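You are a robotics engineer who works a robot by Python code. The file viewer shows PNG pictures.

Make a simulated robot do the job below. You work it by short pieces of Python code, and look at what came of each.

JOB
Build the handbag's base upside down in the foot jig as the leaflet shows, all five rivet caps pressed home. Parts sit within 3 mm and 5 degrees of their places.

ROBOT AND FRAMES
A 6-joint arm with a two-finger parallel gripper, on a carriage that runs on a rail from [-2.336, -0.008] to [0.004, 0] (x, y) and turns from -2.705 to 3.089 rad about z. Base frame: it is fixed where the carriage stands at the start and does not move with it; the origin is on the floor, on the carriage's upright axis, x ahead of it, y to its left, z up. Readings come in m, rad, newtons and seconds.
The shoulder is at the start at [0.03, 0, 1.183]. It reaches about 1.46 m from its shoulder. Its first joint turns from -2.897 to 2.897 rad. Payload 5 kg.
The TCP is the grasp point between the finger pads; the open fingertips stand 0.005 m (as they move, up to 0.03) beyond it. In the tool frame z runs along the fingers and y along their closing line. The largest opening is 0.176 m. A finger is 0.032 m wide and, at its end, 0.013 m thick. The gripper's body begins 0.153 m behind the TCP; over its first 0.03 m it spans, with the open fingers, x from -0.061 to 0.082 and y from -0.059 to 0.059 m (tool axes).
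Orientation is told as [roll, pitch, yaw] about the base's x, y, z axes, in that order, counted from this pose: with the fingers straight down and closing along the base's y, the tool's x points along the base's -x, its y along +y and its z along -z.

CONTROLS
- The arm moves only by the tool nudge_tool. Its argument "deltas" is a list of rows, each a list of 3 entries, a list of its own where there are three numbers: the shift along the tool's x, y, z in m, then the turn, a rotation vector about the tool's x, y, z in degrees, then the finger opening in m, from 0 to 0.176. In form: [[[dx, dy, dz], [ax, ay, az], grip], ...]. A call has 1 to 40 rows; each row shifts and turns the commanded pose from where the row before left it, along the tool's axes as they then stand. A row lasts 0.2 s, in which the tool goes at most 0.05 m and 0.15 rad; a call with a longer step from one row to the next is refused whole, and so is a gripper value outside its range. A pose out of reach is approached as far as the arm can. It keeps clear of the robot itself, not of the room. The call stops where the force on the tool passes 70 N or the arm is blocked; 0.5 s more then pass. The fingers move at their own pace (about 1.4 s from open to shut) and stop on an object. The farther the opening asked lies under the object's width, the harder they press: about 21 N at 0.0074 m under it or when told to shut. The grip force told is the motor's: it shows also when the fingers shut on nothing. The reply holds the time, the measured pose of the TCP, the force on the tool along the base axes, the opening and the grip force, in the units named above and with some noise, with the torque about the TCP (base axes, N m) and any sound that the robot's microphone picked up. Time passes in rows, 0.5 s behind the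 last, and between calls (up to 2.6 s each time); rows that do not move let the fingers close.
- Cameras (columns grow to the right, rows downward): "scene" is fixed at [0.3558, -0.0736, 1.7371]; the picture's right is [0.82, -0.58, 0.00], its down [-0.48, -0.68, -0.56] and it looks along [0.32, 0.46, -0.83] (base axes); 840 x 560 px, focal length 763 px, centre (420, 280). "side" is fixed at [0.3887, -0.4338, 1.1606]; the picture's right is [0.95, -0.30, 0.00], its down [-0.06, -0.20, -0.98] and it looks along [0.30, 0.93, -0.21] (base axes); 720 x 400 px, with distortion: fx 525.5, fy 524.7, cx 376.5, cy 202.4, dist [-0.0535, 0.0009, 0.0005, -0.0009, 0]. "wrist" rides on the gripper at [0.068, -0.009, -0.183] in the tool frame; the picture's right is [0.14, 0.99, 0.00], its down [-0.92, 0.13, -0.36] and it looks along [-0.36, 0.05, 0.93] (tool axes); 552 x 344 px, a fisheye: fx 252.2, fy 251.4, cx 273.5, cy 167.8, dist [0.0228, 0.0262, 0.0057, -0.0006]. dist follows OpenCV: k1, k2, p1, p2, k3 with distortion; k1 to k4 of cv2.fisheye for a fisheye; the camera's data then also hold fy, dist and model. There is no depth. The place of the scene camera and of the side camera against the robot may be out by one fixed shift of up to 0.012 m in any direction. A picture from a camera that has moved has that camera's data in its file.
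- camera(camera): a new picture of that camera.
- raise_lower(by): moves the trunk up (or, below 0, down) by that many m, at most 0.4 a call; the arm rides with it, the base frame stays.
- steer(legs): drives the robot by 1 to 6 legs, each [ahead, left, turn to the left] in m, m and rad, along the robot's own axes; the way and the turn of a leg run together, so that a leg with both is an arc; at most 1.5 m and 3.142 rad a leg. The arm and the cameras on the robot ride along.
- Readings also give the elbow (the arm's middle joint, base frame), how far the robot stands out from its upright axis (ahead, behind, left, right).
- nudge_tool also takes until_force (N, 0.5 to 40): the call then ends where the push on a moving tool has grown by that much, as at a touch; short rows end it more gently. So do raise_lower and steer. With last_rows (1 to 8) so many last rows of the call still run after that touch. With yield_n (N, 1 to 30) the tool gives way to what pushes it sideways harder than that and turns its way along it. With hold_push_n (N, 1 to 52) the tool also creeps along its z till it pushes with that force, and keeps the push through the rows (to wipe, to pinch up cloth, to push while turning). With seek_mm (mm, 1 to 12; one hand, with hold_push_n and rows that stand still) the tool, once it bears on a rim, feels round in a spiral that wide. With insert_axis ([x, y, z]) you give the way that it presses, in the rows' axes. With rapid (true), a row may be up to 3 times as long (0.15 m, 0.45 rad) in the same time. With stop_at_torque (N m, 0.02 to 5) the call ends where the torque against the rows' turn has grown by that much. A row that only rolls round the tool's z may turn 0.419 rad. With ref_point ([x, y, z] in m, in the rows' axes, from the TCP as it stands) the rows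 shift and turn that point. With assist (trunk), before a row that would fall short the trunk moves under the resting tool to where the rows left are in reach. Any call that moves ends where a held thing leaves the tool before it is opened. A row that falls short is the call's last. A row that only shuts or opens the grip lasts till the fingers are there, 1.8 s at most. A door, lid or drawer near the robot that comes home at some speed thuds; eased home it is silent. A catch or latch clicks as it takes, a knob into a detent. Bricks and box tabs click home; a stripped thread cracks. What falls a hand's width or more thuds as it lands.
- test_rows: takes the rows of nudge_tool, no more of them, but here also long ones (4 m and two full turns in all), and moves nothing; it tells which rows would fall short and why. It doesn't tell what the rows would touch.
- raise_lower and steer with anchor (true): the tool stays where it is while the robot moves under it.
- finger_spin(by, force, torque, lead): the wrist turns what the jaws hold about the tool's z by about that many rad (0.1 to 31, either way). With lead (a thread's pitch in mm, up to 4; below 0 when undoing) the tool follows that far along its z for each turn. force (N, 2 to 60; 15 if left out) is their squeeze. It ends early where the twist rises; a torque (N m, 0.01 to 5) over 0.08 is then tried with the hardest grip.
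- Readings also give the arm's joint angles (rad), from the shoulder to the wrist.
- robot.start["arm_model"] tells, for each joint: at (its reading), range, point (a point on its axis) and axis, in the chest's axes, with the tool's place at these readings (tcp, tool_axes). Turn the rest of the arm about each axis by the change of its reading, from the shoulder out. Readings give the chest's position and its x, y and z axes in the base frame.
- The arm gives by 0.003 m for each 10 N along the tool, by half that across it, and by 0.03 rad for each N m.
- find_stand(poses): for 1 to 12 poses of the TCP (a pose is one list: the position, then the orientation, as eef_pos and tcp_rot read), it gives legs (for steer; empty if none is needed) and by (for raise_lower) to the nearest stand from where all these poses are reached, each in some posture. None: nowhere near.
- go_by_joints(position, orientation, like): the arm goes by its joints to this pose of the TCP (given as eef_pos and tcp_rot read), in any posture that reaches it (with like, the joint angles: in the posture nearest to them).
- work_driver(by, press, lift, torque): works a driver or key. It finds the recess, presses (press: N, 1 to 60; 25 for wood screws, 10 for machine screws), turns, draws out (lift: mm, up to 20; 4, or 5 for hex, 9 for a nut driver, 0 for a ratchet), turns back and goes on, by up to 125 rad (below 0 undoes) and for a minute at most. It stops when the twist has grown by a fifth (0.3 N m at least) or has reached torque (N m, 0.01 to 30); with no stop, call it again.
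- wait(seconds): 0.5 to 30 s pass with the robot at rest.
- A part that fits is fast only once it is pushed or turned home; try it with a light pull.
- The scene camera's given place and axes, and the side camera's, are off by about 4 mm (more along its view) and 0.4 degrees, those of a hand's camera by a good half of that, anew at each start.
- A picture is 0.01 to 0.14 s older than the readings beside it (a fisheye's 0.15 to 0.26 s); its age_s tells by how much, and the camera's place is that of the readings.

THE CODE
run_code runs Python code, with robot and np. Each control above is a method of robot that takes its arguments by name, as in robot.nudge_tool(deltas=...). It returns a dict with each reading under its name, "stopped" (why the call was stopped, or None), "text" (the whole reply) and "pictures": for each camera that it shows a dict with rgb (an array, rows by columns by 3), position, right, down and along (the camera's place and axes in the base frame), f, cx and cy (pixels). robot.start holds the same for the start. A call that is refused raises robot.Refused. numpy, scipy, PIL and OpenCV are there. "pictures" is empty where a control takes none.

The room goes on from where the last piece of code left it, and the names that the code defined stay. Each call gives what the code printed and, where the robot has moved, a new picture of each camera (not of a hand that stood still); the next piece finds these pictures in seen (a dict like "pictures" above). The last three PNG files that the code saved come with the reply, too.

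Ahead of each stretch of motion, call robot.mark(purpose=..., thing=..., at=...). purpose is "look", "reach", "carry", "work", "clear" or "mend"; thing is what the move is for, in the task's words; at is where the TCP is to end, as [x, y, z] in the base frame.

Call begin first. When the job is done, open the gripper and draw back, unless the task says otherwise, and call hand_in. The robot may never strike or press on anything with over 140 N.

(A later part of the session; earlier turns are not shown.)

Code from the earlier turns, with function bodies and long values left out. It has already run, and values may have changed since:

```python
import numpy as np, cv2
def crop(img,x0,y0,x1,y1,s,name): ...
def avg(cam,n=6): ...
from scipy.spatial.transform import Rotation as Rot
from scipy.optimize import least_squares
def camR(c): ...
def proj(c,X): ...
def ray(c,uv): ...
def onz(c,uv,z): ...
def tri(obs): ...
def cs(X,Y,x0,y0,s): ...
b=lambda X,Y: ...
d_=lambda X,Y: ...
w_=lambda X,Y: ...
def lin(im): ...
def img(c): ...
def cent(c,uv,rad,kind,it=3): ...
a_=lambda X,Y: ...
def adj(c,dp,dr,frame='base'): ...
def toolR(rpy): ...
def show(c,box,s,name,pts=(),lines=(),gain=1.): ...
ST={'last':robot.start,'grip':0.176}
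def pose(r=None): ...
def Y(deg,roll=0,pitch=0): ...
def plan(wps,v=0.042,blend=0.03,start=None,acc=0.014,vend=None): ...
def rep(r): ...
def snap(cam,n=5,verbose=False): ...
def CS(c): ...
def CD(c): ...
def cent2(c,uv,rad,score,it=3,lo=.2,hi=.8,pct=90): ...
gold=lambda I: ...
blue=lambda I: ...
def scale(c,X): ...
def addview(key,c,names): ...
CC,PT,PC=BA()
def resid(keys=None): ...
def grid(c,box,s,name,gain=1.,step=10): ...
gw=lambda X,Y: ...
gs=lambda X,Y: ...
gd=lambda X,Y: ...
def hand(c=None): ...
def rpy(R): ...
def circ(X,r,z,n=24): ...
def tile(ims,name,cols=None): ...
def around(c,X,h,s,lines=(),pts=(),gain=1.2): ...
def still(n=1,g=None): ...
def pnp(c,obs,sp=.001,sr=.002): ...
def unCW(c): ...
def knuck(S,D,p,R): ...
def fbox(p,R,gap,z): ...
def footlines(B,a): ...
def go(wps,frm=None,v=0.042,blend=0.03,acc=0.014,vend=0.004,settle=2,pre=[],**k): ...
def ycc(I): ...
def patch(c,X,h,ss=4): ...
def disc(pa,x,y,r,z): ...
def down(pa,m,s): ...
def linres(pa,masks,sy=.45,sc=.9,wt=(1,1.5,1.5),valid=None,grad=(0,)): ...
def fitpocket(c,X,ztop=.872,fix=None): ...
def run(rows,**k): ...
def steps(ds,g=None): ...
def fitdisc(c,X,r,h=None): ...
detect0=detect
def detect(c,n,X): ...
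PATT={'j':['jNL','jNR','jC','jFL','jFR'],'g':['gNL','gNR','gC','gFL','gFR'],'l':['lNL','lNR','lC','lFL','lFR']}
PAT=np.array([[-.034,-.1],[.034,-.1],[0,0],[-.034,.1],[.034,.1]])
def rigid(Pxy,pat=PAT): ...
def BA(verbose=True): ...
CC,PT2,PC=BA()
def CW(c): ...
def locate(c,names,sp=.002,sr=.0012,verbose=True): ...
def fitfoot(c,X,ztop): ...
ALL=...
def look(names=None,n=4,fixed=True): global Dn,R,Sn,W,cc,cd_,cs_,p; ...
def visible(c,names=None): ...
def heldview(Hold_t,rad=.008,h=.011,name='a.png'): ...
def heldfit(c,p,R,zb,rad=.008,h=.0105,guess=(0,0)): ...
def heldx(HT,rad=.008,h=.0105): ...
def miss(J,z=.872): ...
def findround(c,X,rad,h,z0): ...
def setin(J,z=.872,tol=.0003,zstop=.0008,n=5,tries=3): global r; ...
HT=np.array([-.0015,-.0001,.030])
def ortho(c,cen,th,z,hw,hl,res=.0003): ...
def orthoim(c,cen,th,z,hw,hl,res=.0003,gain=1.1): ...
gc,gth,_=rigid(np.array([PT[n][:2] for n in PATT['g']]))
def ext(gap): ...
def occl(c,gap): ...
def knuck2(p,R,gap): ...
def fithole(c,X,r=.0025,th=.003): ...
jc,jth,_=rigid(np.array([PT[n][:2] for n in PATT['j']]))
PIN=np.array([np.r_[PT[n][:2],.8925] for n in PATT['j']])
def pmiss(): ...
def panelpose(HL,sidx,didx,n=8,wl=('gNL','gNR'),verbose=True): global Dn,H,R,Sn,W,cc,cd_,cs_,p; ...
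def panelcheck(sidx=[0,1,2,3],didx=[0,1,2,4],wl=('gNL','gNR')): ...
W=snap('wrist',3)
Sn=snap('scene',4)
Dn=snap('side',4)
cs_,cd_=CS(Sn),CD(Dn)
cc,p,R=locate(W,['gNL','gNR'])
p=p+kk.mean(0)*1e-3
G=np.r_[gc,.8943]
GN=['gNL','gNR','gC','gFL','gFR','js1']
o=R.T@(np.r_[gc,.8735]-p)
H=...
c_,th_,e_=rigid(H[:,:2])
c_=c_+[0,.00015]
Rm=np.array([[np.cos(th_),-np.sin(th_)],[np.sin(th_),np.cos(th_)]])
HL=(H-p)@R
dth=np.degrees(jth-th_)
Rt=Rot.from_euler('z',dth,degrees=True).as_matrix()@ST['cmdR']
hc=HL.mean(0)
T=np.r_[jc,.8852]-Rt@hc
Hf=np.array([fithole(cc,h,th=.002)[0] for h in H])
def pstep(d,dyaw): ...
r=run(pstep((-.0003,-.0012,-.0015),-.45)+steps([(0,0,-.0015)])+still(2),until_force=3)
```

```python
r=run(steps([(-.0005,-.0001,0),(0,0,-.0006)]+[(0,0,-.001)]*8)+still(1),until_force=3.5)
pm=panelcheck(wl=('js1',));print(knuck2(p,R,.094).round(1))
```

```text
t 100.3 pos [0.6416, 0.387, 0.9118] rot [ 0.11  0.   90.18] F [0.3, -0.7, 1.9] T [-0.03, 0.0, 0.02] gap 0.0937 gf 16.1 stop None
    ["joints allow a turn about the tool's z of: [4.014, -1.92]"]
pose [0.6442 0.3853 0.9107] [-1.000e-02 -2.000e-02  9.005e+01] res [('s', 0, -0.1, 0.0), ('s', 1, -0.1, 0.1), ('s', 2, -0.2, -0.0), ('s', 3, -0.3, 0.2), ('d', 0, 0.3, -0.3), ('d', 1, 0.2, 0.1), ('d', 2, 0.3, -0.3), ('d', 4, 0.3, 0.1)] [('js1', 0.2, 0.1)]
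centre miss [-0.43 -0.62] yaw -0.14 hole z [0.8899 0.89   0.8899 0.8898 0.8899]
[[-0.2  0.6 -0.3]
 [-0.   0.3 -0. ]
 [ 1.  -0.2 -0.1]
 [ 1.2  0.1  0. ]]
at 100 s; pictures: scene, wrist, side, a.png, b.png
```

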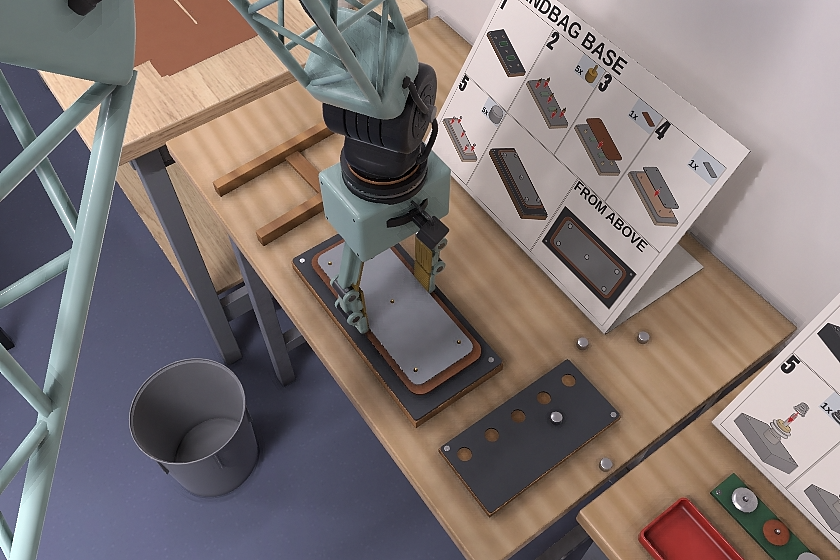

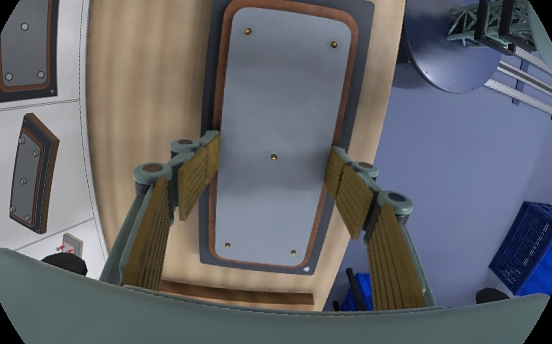

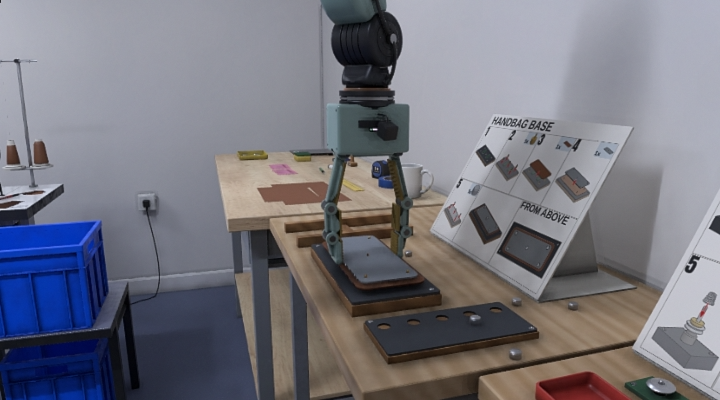

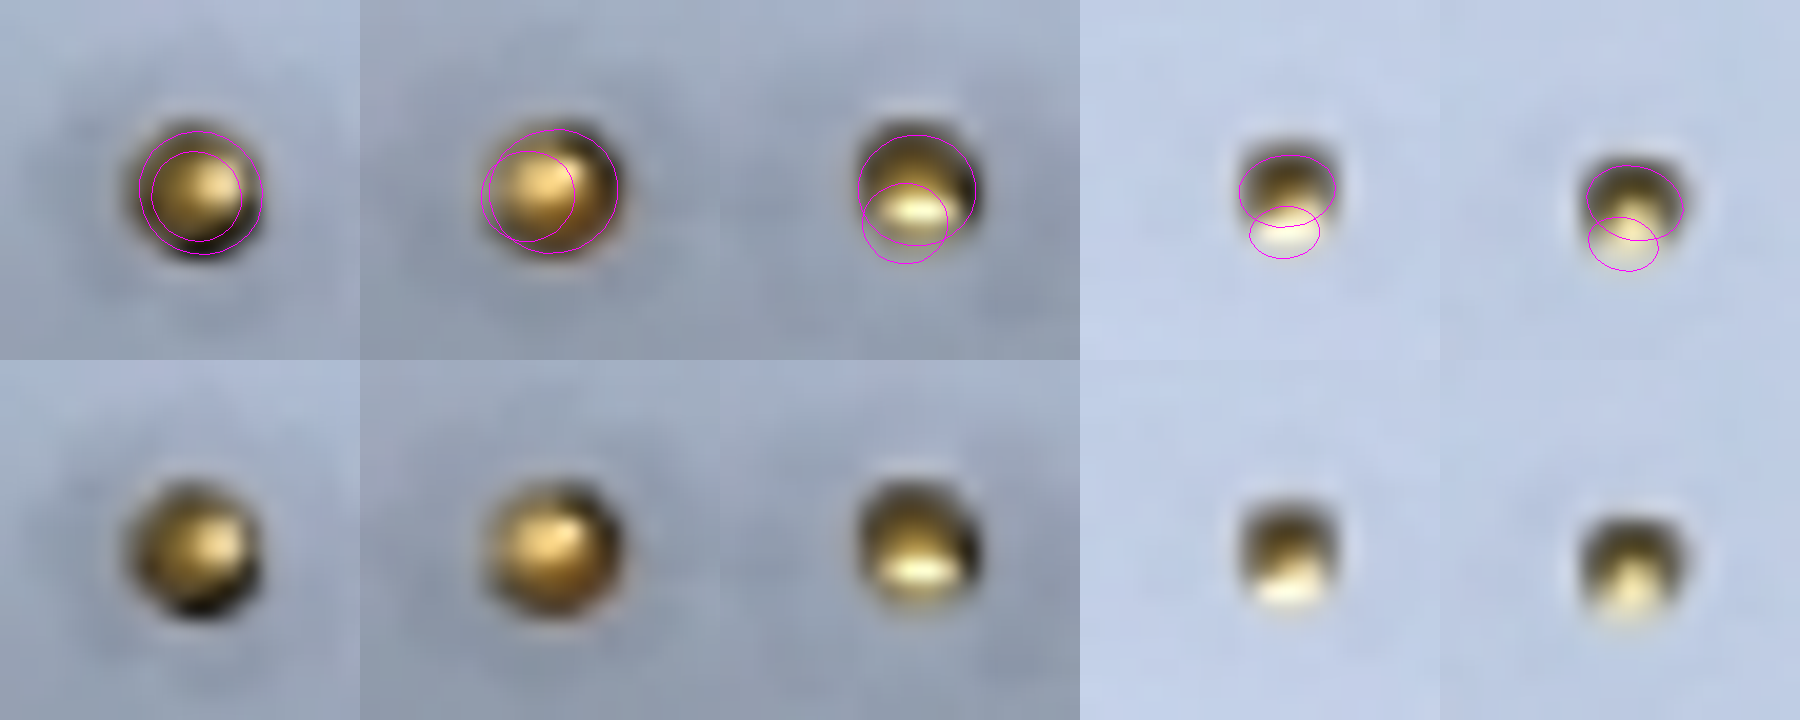

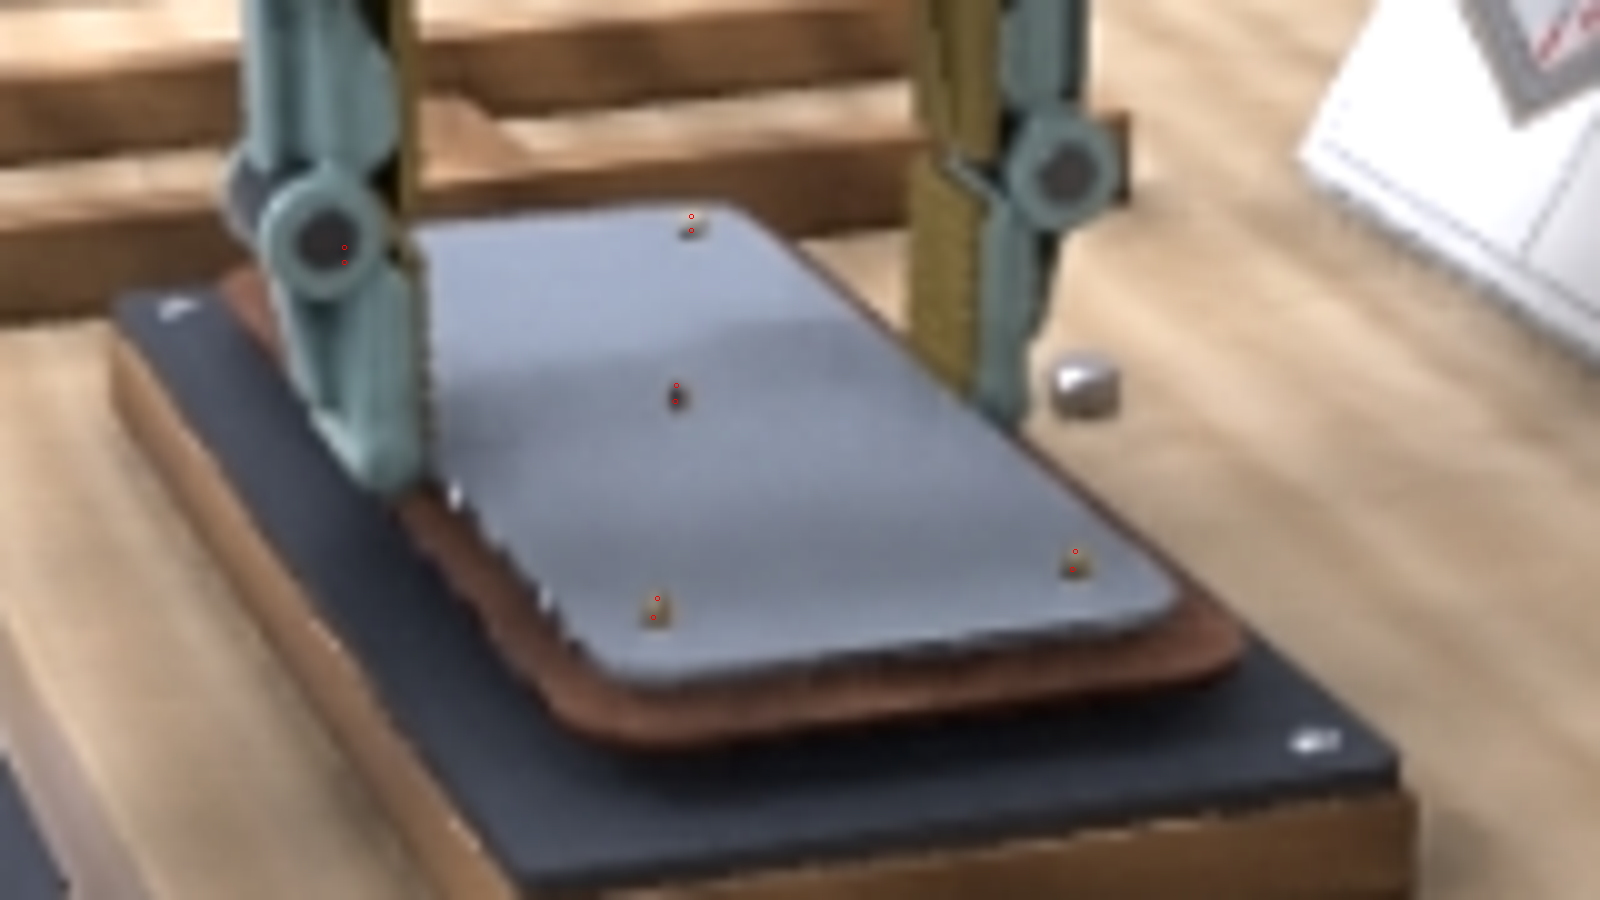

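```python
robot.mark(purpose='clear',thing='grey stiffening board',at=[p[0],p[1],0.94])
r=run(still(1,0.106))
X=PT['cap1'];G=np.array([X[0],X[1],.8798])
robot.mark(purpose='reach',thing='first rivet cap',at=G.round(4).tolist())
r=go([((p[0],p[1],0.942),None,0.106),((G[0],G[1],0.942),Y(0),0.028),((G[0],G[1],0.897),None)],frm=p,blend=0.02,settle=3)
ALL=set(['js1','js2','t1','t2','t3','t4','t5','ts1','cap2','cap3','cap5'])
look(n=6)
Sbo,Dbo=Sn,Dn
show(cd_,(300,215,460,305),10,'a.png',list(PIN),gain=1.5)
show(cs_,(290,220,510,420),6,'b.png',list(PIN),gain=1.3)
Xc=findround(cc,X,.007,.009,.85);print(Xc,X)
tile([around(cc,Xc,20,15,gain=1.3),around(cc,Xc,20,15,[circ(Xc,.007,.85),circ(Xc,.007,.859)],gain=1.3),around(CC['d'],PT['cap5'],12,25,[circ(PT['cap5'],.007,.85),circ(PT['cap5'],.007,.859)],gain=1.3)],'c.png')
```

```text
t 101.1 pos [0.642, 0.388, 0.9101] rot [ 0.11  0.   90.18] F [0.5, 0.0, -0.6] T [-0.01, 0.01, 0.02] gap 0.1058 gf 0.2 stop None
    ['mean force: [-0.19, 0.08, 1.49]', "joints allow a turn about the tool's z of: [4.014, -1.92]"]
t 105.0 pos [0.7526, 0.4804, 0.8958] rot [ 0.06 -0.06  0.06] F [0.2, 0.0, 0.3] T [0.0, 0.01, 0.05] gap 0.0282 gf 0.0 stop None
    ['mean force: [-0.19, -0.47, -0.01]', "joints allow a turn about the tool's z of: [2.269, -3.491]"]
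   hand [0.7539 0.4793 0.8964] [ 0.01 -0.1   0.16] err mm [-1.   1.9 -0.6]
locate [0.754  0.4799 0.8961] [-0.01 -0.09  0.16] vs given [0.1 0.6 1.5] cap2(-0.2,0.0) js2(-0.3,-0.1) t4(0.1,-0.0) t5(-0.0,0.0)
[0.75443775 0.4771316  0.85      ] [0.75486612 0.47735184 0.85645832]
at 105 s; pictures: scene, wrist, side, a.png, b.png, c.png
```

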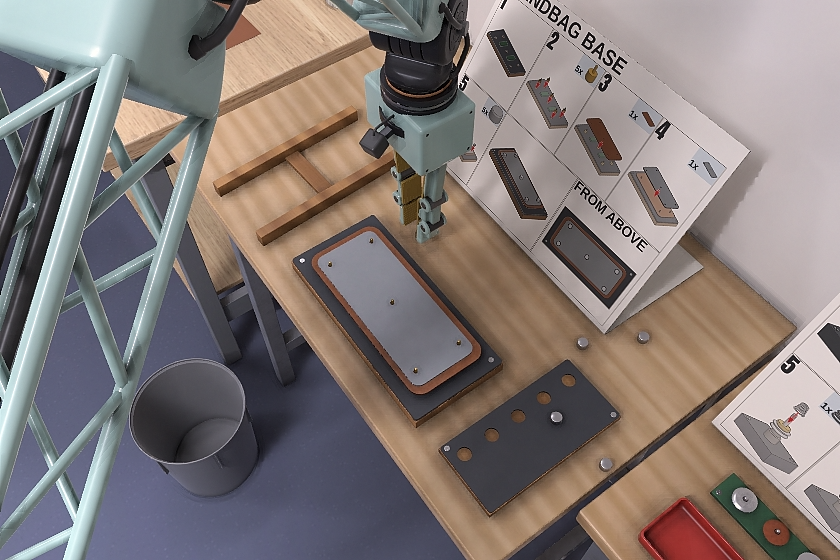

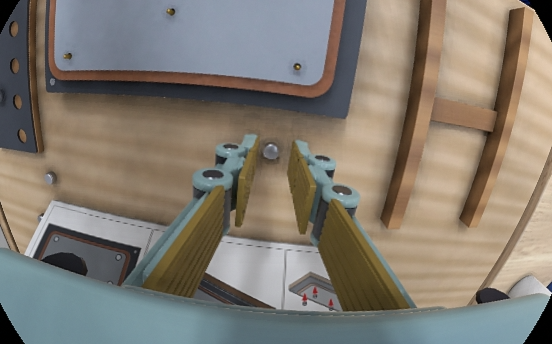

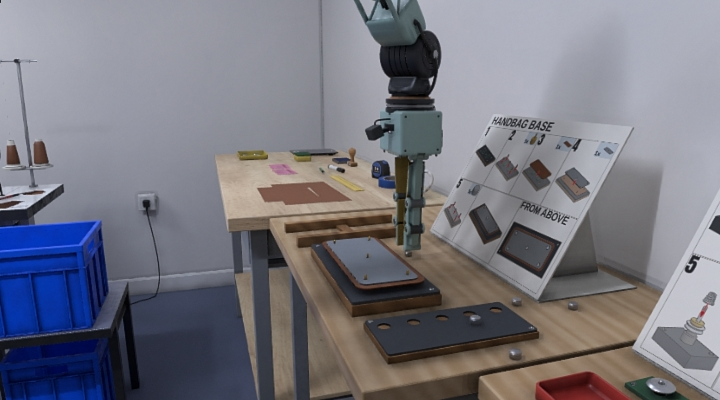

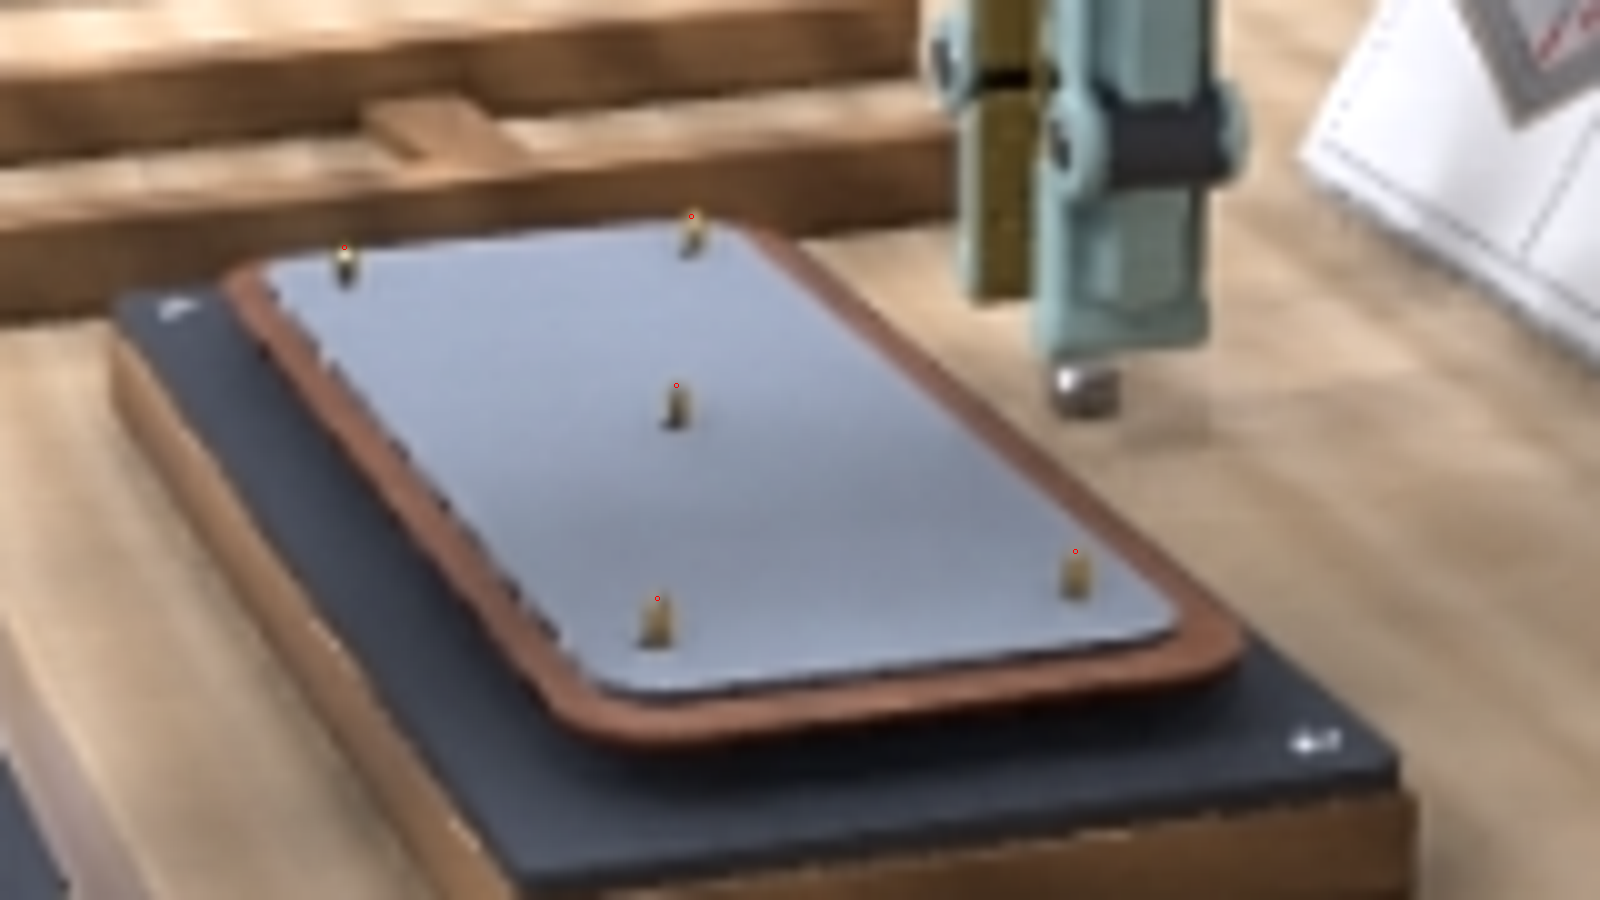

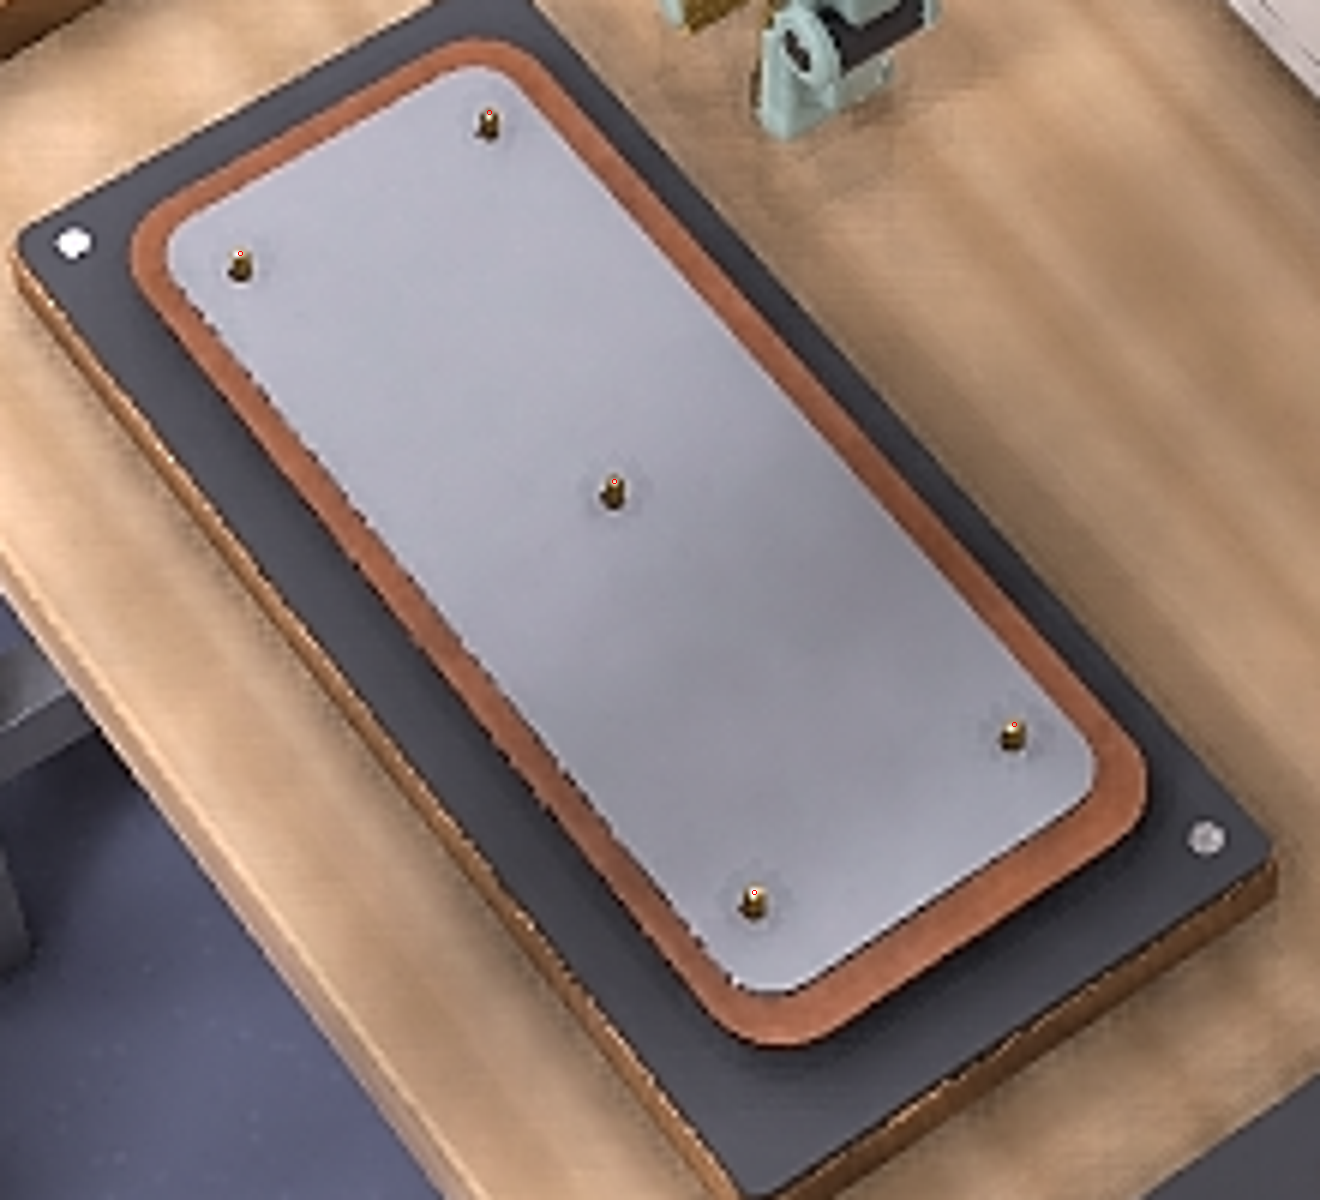

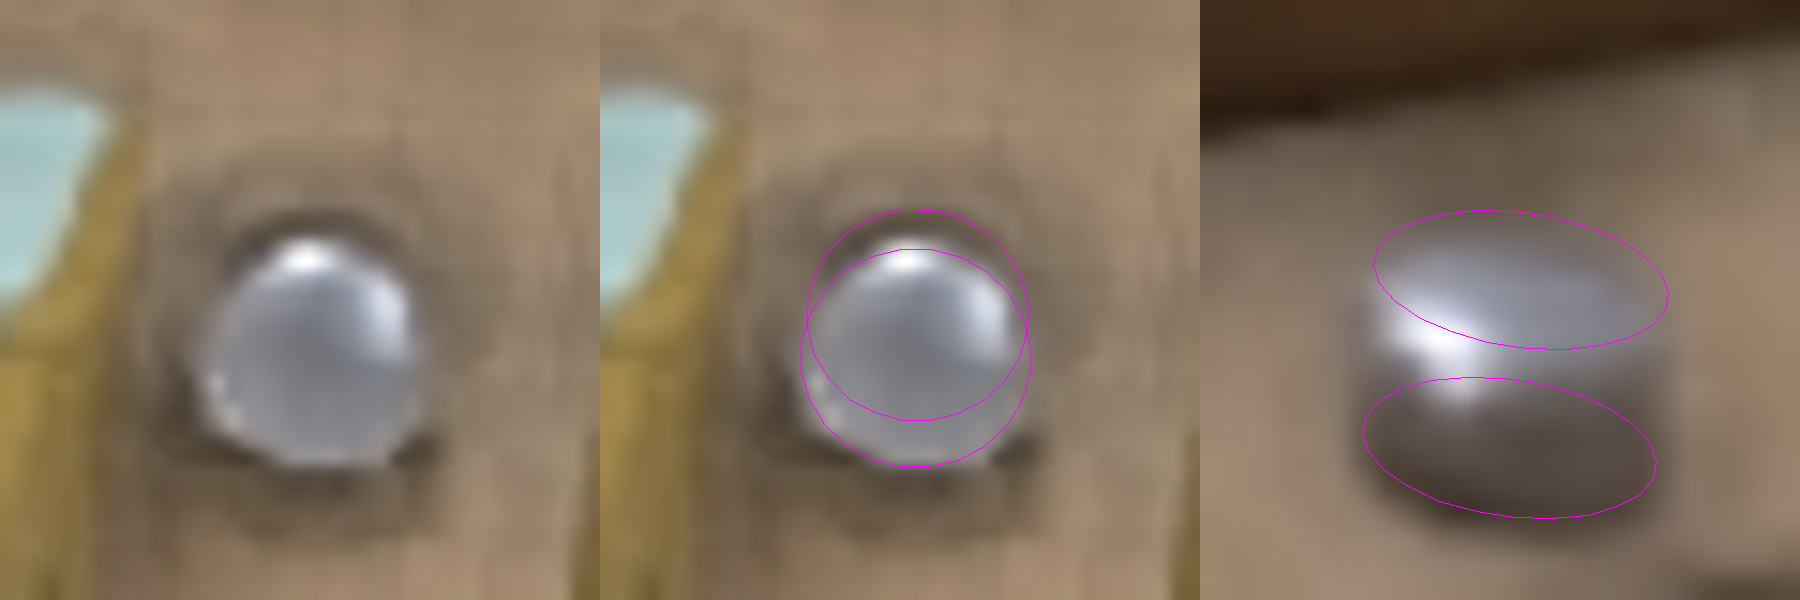

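```python
ZB=.885
def pinmask(pa,x,y,hx,hy):
    hole=disc(pa,hx,hy,.0025,ZB)
    body=np.max([disc(pa,x,y,r_,z) for r_,z in((.0016,ZB),(.0016,.8865),(.0018,.888),(.0019,.8893),(.0019,.8905))],0)
    tip=np.maximum(disc(pa,x,y,.0016,.8912),disc(pa,x,y,.0009,.8922))
    body=body*(1-tip);hole=hole*(1-body-tip).clip(0,1);return [(1-hole-body-tip).clip(0,1),hole,body,tip]
def fitpin(cams,X,hole=None):
    pas=[patch(c,np.r_[X[:2],.888],int(scale(c,X)*.0045+3)) for c in cams];pas=[a for a in pas if a is not None]
    if not pas: return None
    def f(e):
        q=np.r_[X[:2],X[:2]]+(e-1)*1e-3
        if hole is not None: q[2:]=q[:2]+hole
        return np.concatenate([linres(pa,pinmask(pa,*q),wt=(1,2,2)) for pa in pas]+[(e[2:]-e[:2])*8])
    s=least_squares(f,np.ones(4),diff_step=.04);return X[:2]+(s.x[:2]-1)*1e-3,(s.x[2:]-s.x[:2])*1e-3,np.sqrt(np.mean(s.fun**2))
for n in PATT['j']:
    X=PT[n]
    for nm,cams in(('sd',[cs_,cd_]),('w',[cc])):
        if nm=='w' and n in('jNL','jFL'): continue
        o=fitpin(cams,X)
        if o: print(n,nm,((o[0]-X[:2])*1e3).round(2),'hole',(o[1]*1e3).round(2),round(o[2],1))
tile([around(cc,np.r_[PT[n][:2],.888],10,20,[circ(PT[n],.0025,ZB),circ(PT[n],.0019,.8905),circ(PT[n],.0005,.8925)],gain=1.2) for n in('jNR','jC','jFR')],'a.png')
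```

```text
jNL sd [0.31 0.48] hole [-0.59 -0.15] 5.9
jNR sd [-0.1   0.27] hole [0.1  0.13] 5.9
jNR w [-0.07 -1.13] hole [-0.37  0.08] 4.6
jC sd [0.53 0.77] hole [-0.99 -0.45] 5.4
jC w [-0.54 -0.64] hole [-0.39  0.25] 5.0
jFL sd [0.22 0.86] hole [-0.85 -0.54] 9.3
jFR sd [0.12 0.42] hole [-0.58 -0.11] 8.6
jFR w [-0.54  0.1 ] hole [-0.56  0.24] 5.9
at 105 s; pictures: a.png
```

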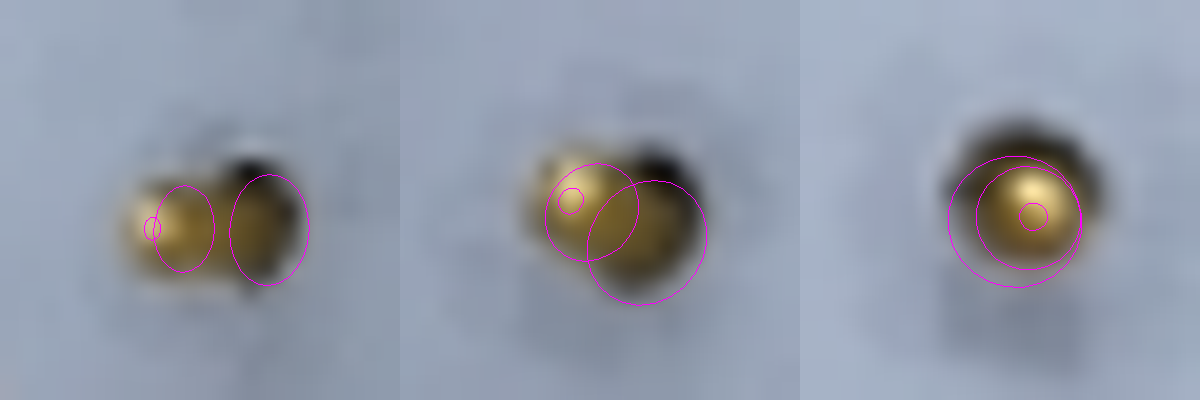

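```python
DZ=0
def pinmask(pa,x,y,hx,hy):
    hole=disc(pa,hx,hy,.0025,ZB+DZ)
    body=np.max([disc(pa,x,y,r_,z+DZ) for r_,z in((.0016,ZB),(.0016,.8865),(.0018,.888),(.0019,.8893),(.0019,.8905))],0)
    tip=np.maximum(disc(pa,x,y,.0016,.8912+DZ),disc(pa,x,y,.0009,.8922+DZ))
    body=body*(1-tip);hole=hole*(1-body-tip).clip(0,1);return [(1-hole-body-tip).clip(0,1),hole,body,tip]
for DZ in(-.0005,0,.0005,.001):
    os_=[fitpin([cs_,cd_],PT[n]) for n in PATT['j']]
    print(DZ,np.mean([o[2]**2 for o in os_]).round(2),[((o[0]-PT[n][:2])*1e3).round(1).tolist() for o,n in zip(os_,PATT['j'])])
def knuck3(p,R,gap):
    out=[];dz=ext(gap)-.0296
    for s in(-1,1):
        for yk,zk in((.0194,-.066),(.0181,-.01575)):
            X=p+R@np.array([.0166,s*(gap/2+yk),zk+dz]);ob=[(c,cent(c,proj(c,X)[0],rad,'dark')) for c,rad in((cs_,(4.5,5)),(cd_,(2.6,4)))]
            out.append(tri(ob)-X)
    return np.array(out)*1e3
print(knuck3(p,R,.028).round(1))
```

```text
-0.0005 52.23 [[0.5, 0.7], [0.1, 0.5], [0.6, 1.0], [0.3, 1.2], [0.3, 0.8]]
0 52.31 [[0.3, 0.5], [-0.1, 0.3], [0.5, 0.8], [0.2, 0.9], [0.1, 0.4]]
0.0005 52.88 [[0.2, 0.3], [-0.3, 0.1], [0.4, 0.5], [0.0, 0.6], [-0.0, 0.2]]
0.001 53.38 [[0.1, 0.1], [-0.5, -0.1], [0.3, 0.3], [-0.3, 0.3], [-0.2, -0.0]]
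[[-3.3  2.6 -2.5]
 [-3.3 -2.6  2.5]
 [ 2.   1.8 -2.9]
 [-1.1 -2.   1.4]]
at 105 s; pictures: none, as the robot has not moved
```

```python
DZ=.0005
PINXY={n:PT[n][:2]+np.array(d)*1e-3 for n,d in zip(PATT['j'],[(.1,.1),(-.2,-.2),(.1,.2),(0,.2),(-.1,.2)])}
for n in PATT['j']: PT['p'+n[1:]]=np.r_[PINXY[n],.889];ALL.add('p'+n[1:])
detect1=detect
def detect(c,n,X):
    if n[0]=='p':
        uu=cent2(c,proj(c,X)[0],scale(c,X)*.0045+2.5,lambda I:-I[...,2],lo=.25,hi=.7,pct=92)
        if uu is None: return None,1
        X0=onz(c,uu,.888)[0];o=fitpin([c],X0)
        if o is None or np.linalg.norm(o[0]-X0[:2])>.002: return None,1
        return proj(c,np.r_[o[0],X[2]])[0],.4
    return detect1(c,n,X)
ALL.discard('cap1')
cc,p,R=locate(W,visible(W));Xc=findround(cc,X,.007,.009,.85);print(Xc)
def grabcap(Xc,z0,names=None,gain=.8):
    global r,HT,Xn
    tgt=np.r_[p[:2]+gain*(Xc[:2]-p[:2]),z0+.0294]
    r=go([(tgt,None)],frm=p,v=0.006,acc=0.004,vend=0.0015,settle=2,until_force=3)
    look(names,fixed=False);Xn=findround(cc,Xc,.007,.009,z0);HT=R.T@(Xn-p);print('cap rel tool mm',(HT*1e3).round(2))
    if abs(HT[1])<.002 and HT[2]<.0302:
        r=run(still(2,0.0092));look(names,fixed=False);HT[1]=-.0001;HT[2]=p[2]-z0
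        heldview(HT,.007,.009);return True
    return False
print(grabcap(Xc,.85))
```

```text
locate [0.7543 0.48   0.8959] [-0.05 -0.11  0.1 ] vs given [0.4 0.7 1.3] cap2(-0.2,0.0) js2(-0.2,-0.0) pC(-0.3,-0.4) pFR(0.1,-0.1) pNR(-0.1,0.3) t4(0.2,-0.0) t5(0.0,0.0)
[0.67875524 0.48862411 0.85      ]
t 107.0 pos [0.7289, 0.4842, 0.8914] rot [ 0.11 -0.29  0.23] F [1.3, 0.1, 0.3] T [-0.03, 0.03, 0.04] gap 0.0282 gf 0.0 stop stopped in row 7: the force on the tool changed by as much as was asked; the commanded pose now lies on the row's line, as far along as the tool got
    ["joints allow a turn about the tool's z of: [2.269, -3.491]", "stopped in row 7: the force on the tool changed by as much as was asked; the commanded pose now lies on the row's line, as far along as the tool got"]
   hand [0.7306 0.4823 0.8919] [-0.04 -0.39  0.21] err mm [36.7 -4.6 12.5]
locate [0.7294 0.4829 0.8902] [-0.07 -0.4   0.17] vs given [-1.2  0.6  0.2] cap2(-0.0,0.2) js2(-0.1,-0.1) pC(-0.2,-0.2) pFR(0.0,-0.0) pNR(-0.0,0.4) t4(0.0,-0.1) t5(0.1,0.0)
cap rel tool mm [46.99  6.41 39.9 ]
False
at 107 s; pictures: scene, wrist, side
```

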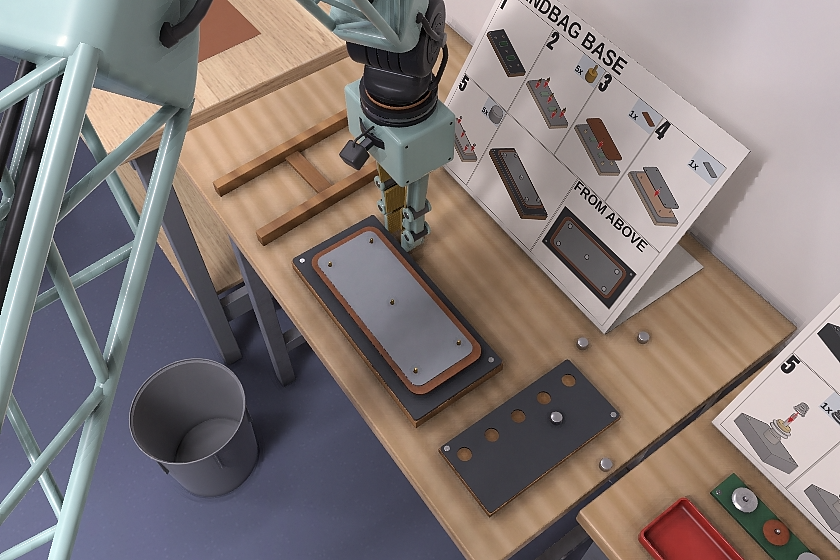

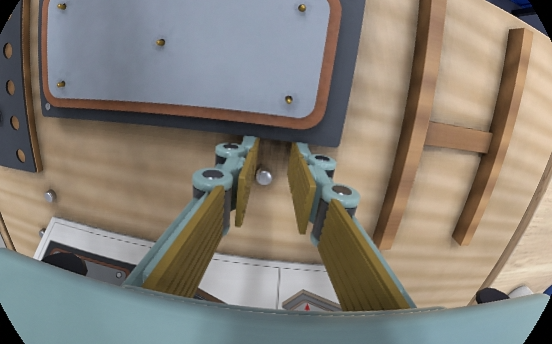

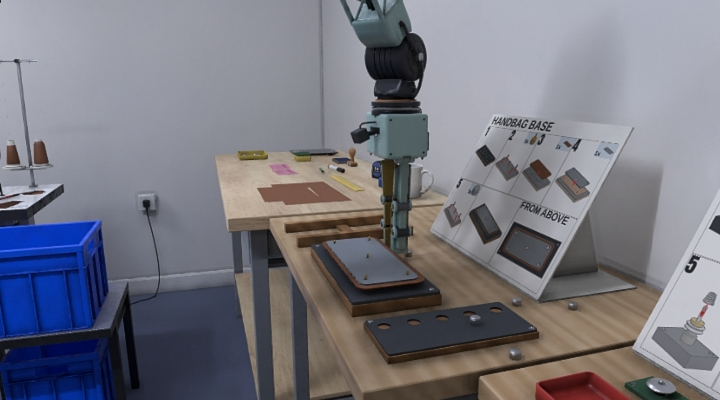

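```python
Sn=snap('scene',6);cs_=CS(Sn)
for n in('js1','js2'): print(n,(detect0(cs_,n,PT[n])[0]-detect0(CS(Sbo),n,PT[n])[0]).round(2))
for n in('pNL','pNR','pC','pFL'): print(n,(cent(cs_,proj(cs_,PT[n])[0],5,'dark')-cent(CS(Sbo),proj(cs_,PT[n])[0],5,'dark')).round(2))
Xc=findround(cc,PT['cap1'],.007,.009,.85);print(Xc,PT['cap1'])
assert np.linalg.norm(Xc[:2]-PT['cap1'][:2])<.003
def grabcap(name,z0,names=None,gain=.8,over=.0294):
    global r,HT,Xn
    Xc=findround(cc,np.r_[PT[name][:2],z0],.007,.009,z0);print('cap at',Xc.round(4))
    assert np.linalg.norm(Xc[:2]-PT[name][:2])<.003 and np.linalg.norm(Xc[:2]-p[:2])<.008
    tgt=np.r_[p[:2]+gain*(Xc[:2]-p[:2]),z0+over]
    r=go([(tgt,None)],frm=p,v=0.006,acc=0.004,vend=0.0015,settle=2,until_force=3)
    return closecap(name,z0,names)
def closecap(name,z0,names=None):
    global r,HT,Xn
    look(names,fixed=False);Xn=findround(cc,np.r_[PT[name][:2],z0],.007,.009,z0);HT=R.T@(Xn-p);print('cap rel tool mm',(HT*1e3).round(2))
    if abs(HT[1])<.002 and HT[2]<.0302 and abs(HT[0])<.009:
        r=run(still(2,0.0092));look(names,fixed=False);HT[1]=-.0001;HT[2]=p[2]-z0
        heldview(HT,.007,.009);return True
    return False
robot.mark(purpose='mend',thing='first rivet cap',at=[Xc[0],Xc[1],.8794])
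r=go([((Xc[0]-.0005,Xc[1],0.893),Y(0)),((Xc[0]-.0005,Xc[1],0.8794),None)],frm=p,v=0.008,acc=0.004,blend=0.004,vend=0.0015,settle=2,until_force=3)
print(closecap('cap1',.85))
```

```text
js1 [-0.  0.]
js2 [-0.01  0.  ]
pNL [-0.02 -0.  ]
pNR [ 0. -0.]
pC [-0.   -0.01]
pFL [0. 0.]
[0.75431674 0.47728486 0.85      ] [0.75486612 0.47735184 0.85645832]
t 109.2 pos [0.752, 0.4769, 0.8793] rot [ 0.11 -0.29  0.23] F [0.1, -1.2, 0.5] T [0.02, -0.02, 0.0] gap 0.0282 gf 0.0 stop None
    ['mean force: [-0.46, -0.13, 0.06]', "joints allow a turn about the tool's z of: [2.443, -3.491]"]
   hand [0.7529 0.4755 0.8803] [ 0.04 -0.27  0.  ] err mm [-0.9 -1.8  0.9]
locate [0.7534 0.4767 0.8794] [ 0.02 -0.29  0.11] vs given [0.4 1.2 0.9] cap2(-0.1,-0.2) js2(-0.3,-0.0) pFR(0.1,0.3) pNR(-0.0,0.3) t5(0.0,-0.1)
cap rel tool mm [-1.36  0.35 29.43]
t 110.4 pos [0.7521, 0.4769, 0.8794] rot [ 0.11 -0.29  0.11] F [0.3, 0.3, 0.1] T [0.01, 0.0, 0.0] gap 0.0149 gf 11.8 stop None
    ['mean force: [0.0, 0.2, -0.03]', "joints allow a turn about the tool's z of: [2.443, -3.491]"]
locate [0.7535 0.4765 0.879 ] [ 0.03 -0.3   0.1 ] vs given [0.6 0.9 0.4] cap2(0.1,-0.0) js2(-0.4,-0.0) pFR(0.1,0.3) pNR(0.0,0.4) t5(0.0,-0.1)
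True
at 110 s; pictures: scene, wrist, side, a.png
```

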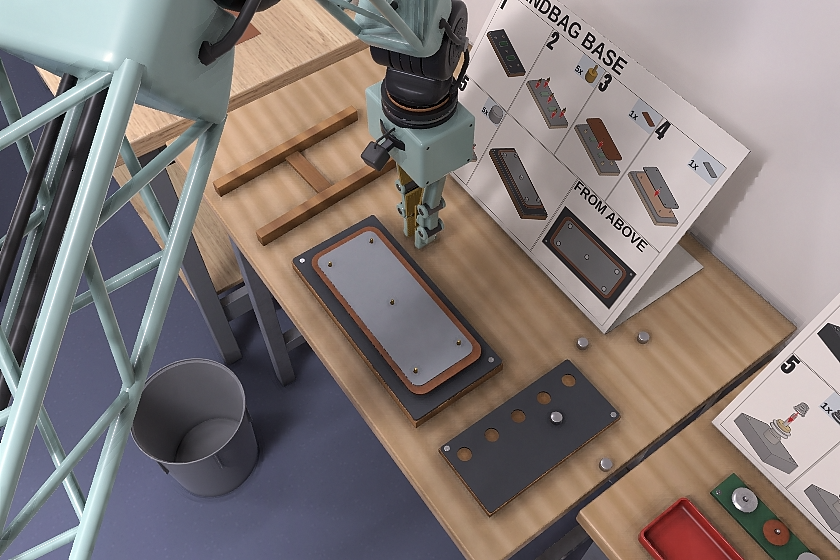

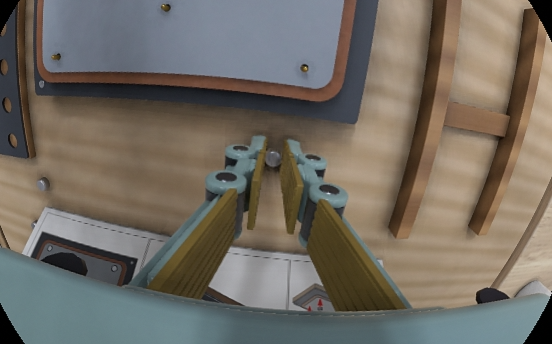

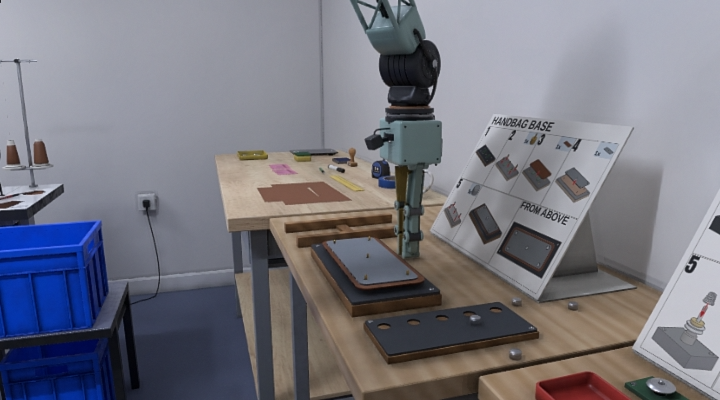

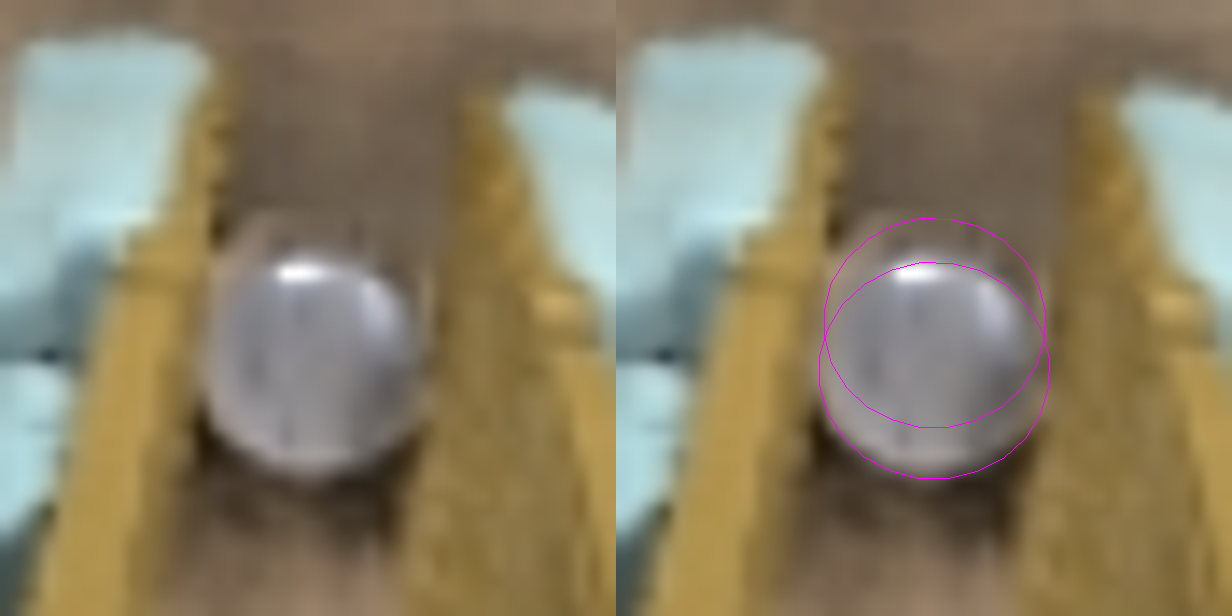

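```python
HT[2]=.0292;PN='pFR';ALL.discard(PN);PZ=.893
T=np.r_[PT[PN][:2],0.8855]-Y(0)@HT
robot.mark(purpose='carry',thing='first rivet cap',at=T.round(4).tolist())
r=go([((p[0],p[1],0.935),Y(0)),((T[0],T[1],0.935),None),(T+[0,0,0.012],None)],frm=p,blend=0.012,v=0.03,acc=0.012,vend=0.002,settle=3)
look();m=miss(PT[PN],PZ)
def capview(PN):
    B=p+R@HT;L=[circ(B,.0075,B[2]),circ(B,.007,B[2]+.009)];Lp=[circ(PT[PN],.0019,.891),[np.r_[PT[PN][:2],.8855],np.r_[PT[PN][:2],PZ]]]
    tile([around(cc,B,20,15,gain=1.3),around(cc,B,20,15,L,gain=1.3),around(cd_,B,15,20,L+Lp,gain=1.4)],'a.png')
capview(PN)
```

```text
t 112.5 pos [0.6767, 0.4866, 0.9247] rot [ 0.   -0.17  0.11] F [-1.2, 0.8, -0.5] T [0.0, -0.04, 0.0] gap 0.0149 gf 11.8 stop None
    ['mean force: [0.1, -0.18, 0.09]', "joints allow a turn about the tool's z of: [2.269, -3.665]"]
   hand [0.6775 0.4868 0.9271] [-0.03 -0.28 -0.1 ] err mm [0.9 0.5 0.4]
locate [0.6778 0.4871 0.925 ] [-0.07 -0.26 -0.  ] vs given [ 0.3  0.3 -0.2] cap2(-0.1,-0.3) js1(0.5,0.2) js2(0.2,-0.1) pC(-0.2,0.0) pFL(0.1,-0.2) pNL(-0.5,0.1) pNR(0.0,0.5) t1(0.2,0.1) t2(0.1,-0.1) t3(-0.0,-0.1) t4(-0.1,-0.0) t5(-0.1,-0.0) ts1(-0.4,0.3)
miss [1.29 0.77 2.77]
at 113 s; pictures: scene, wrist, side, a.png
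```

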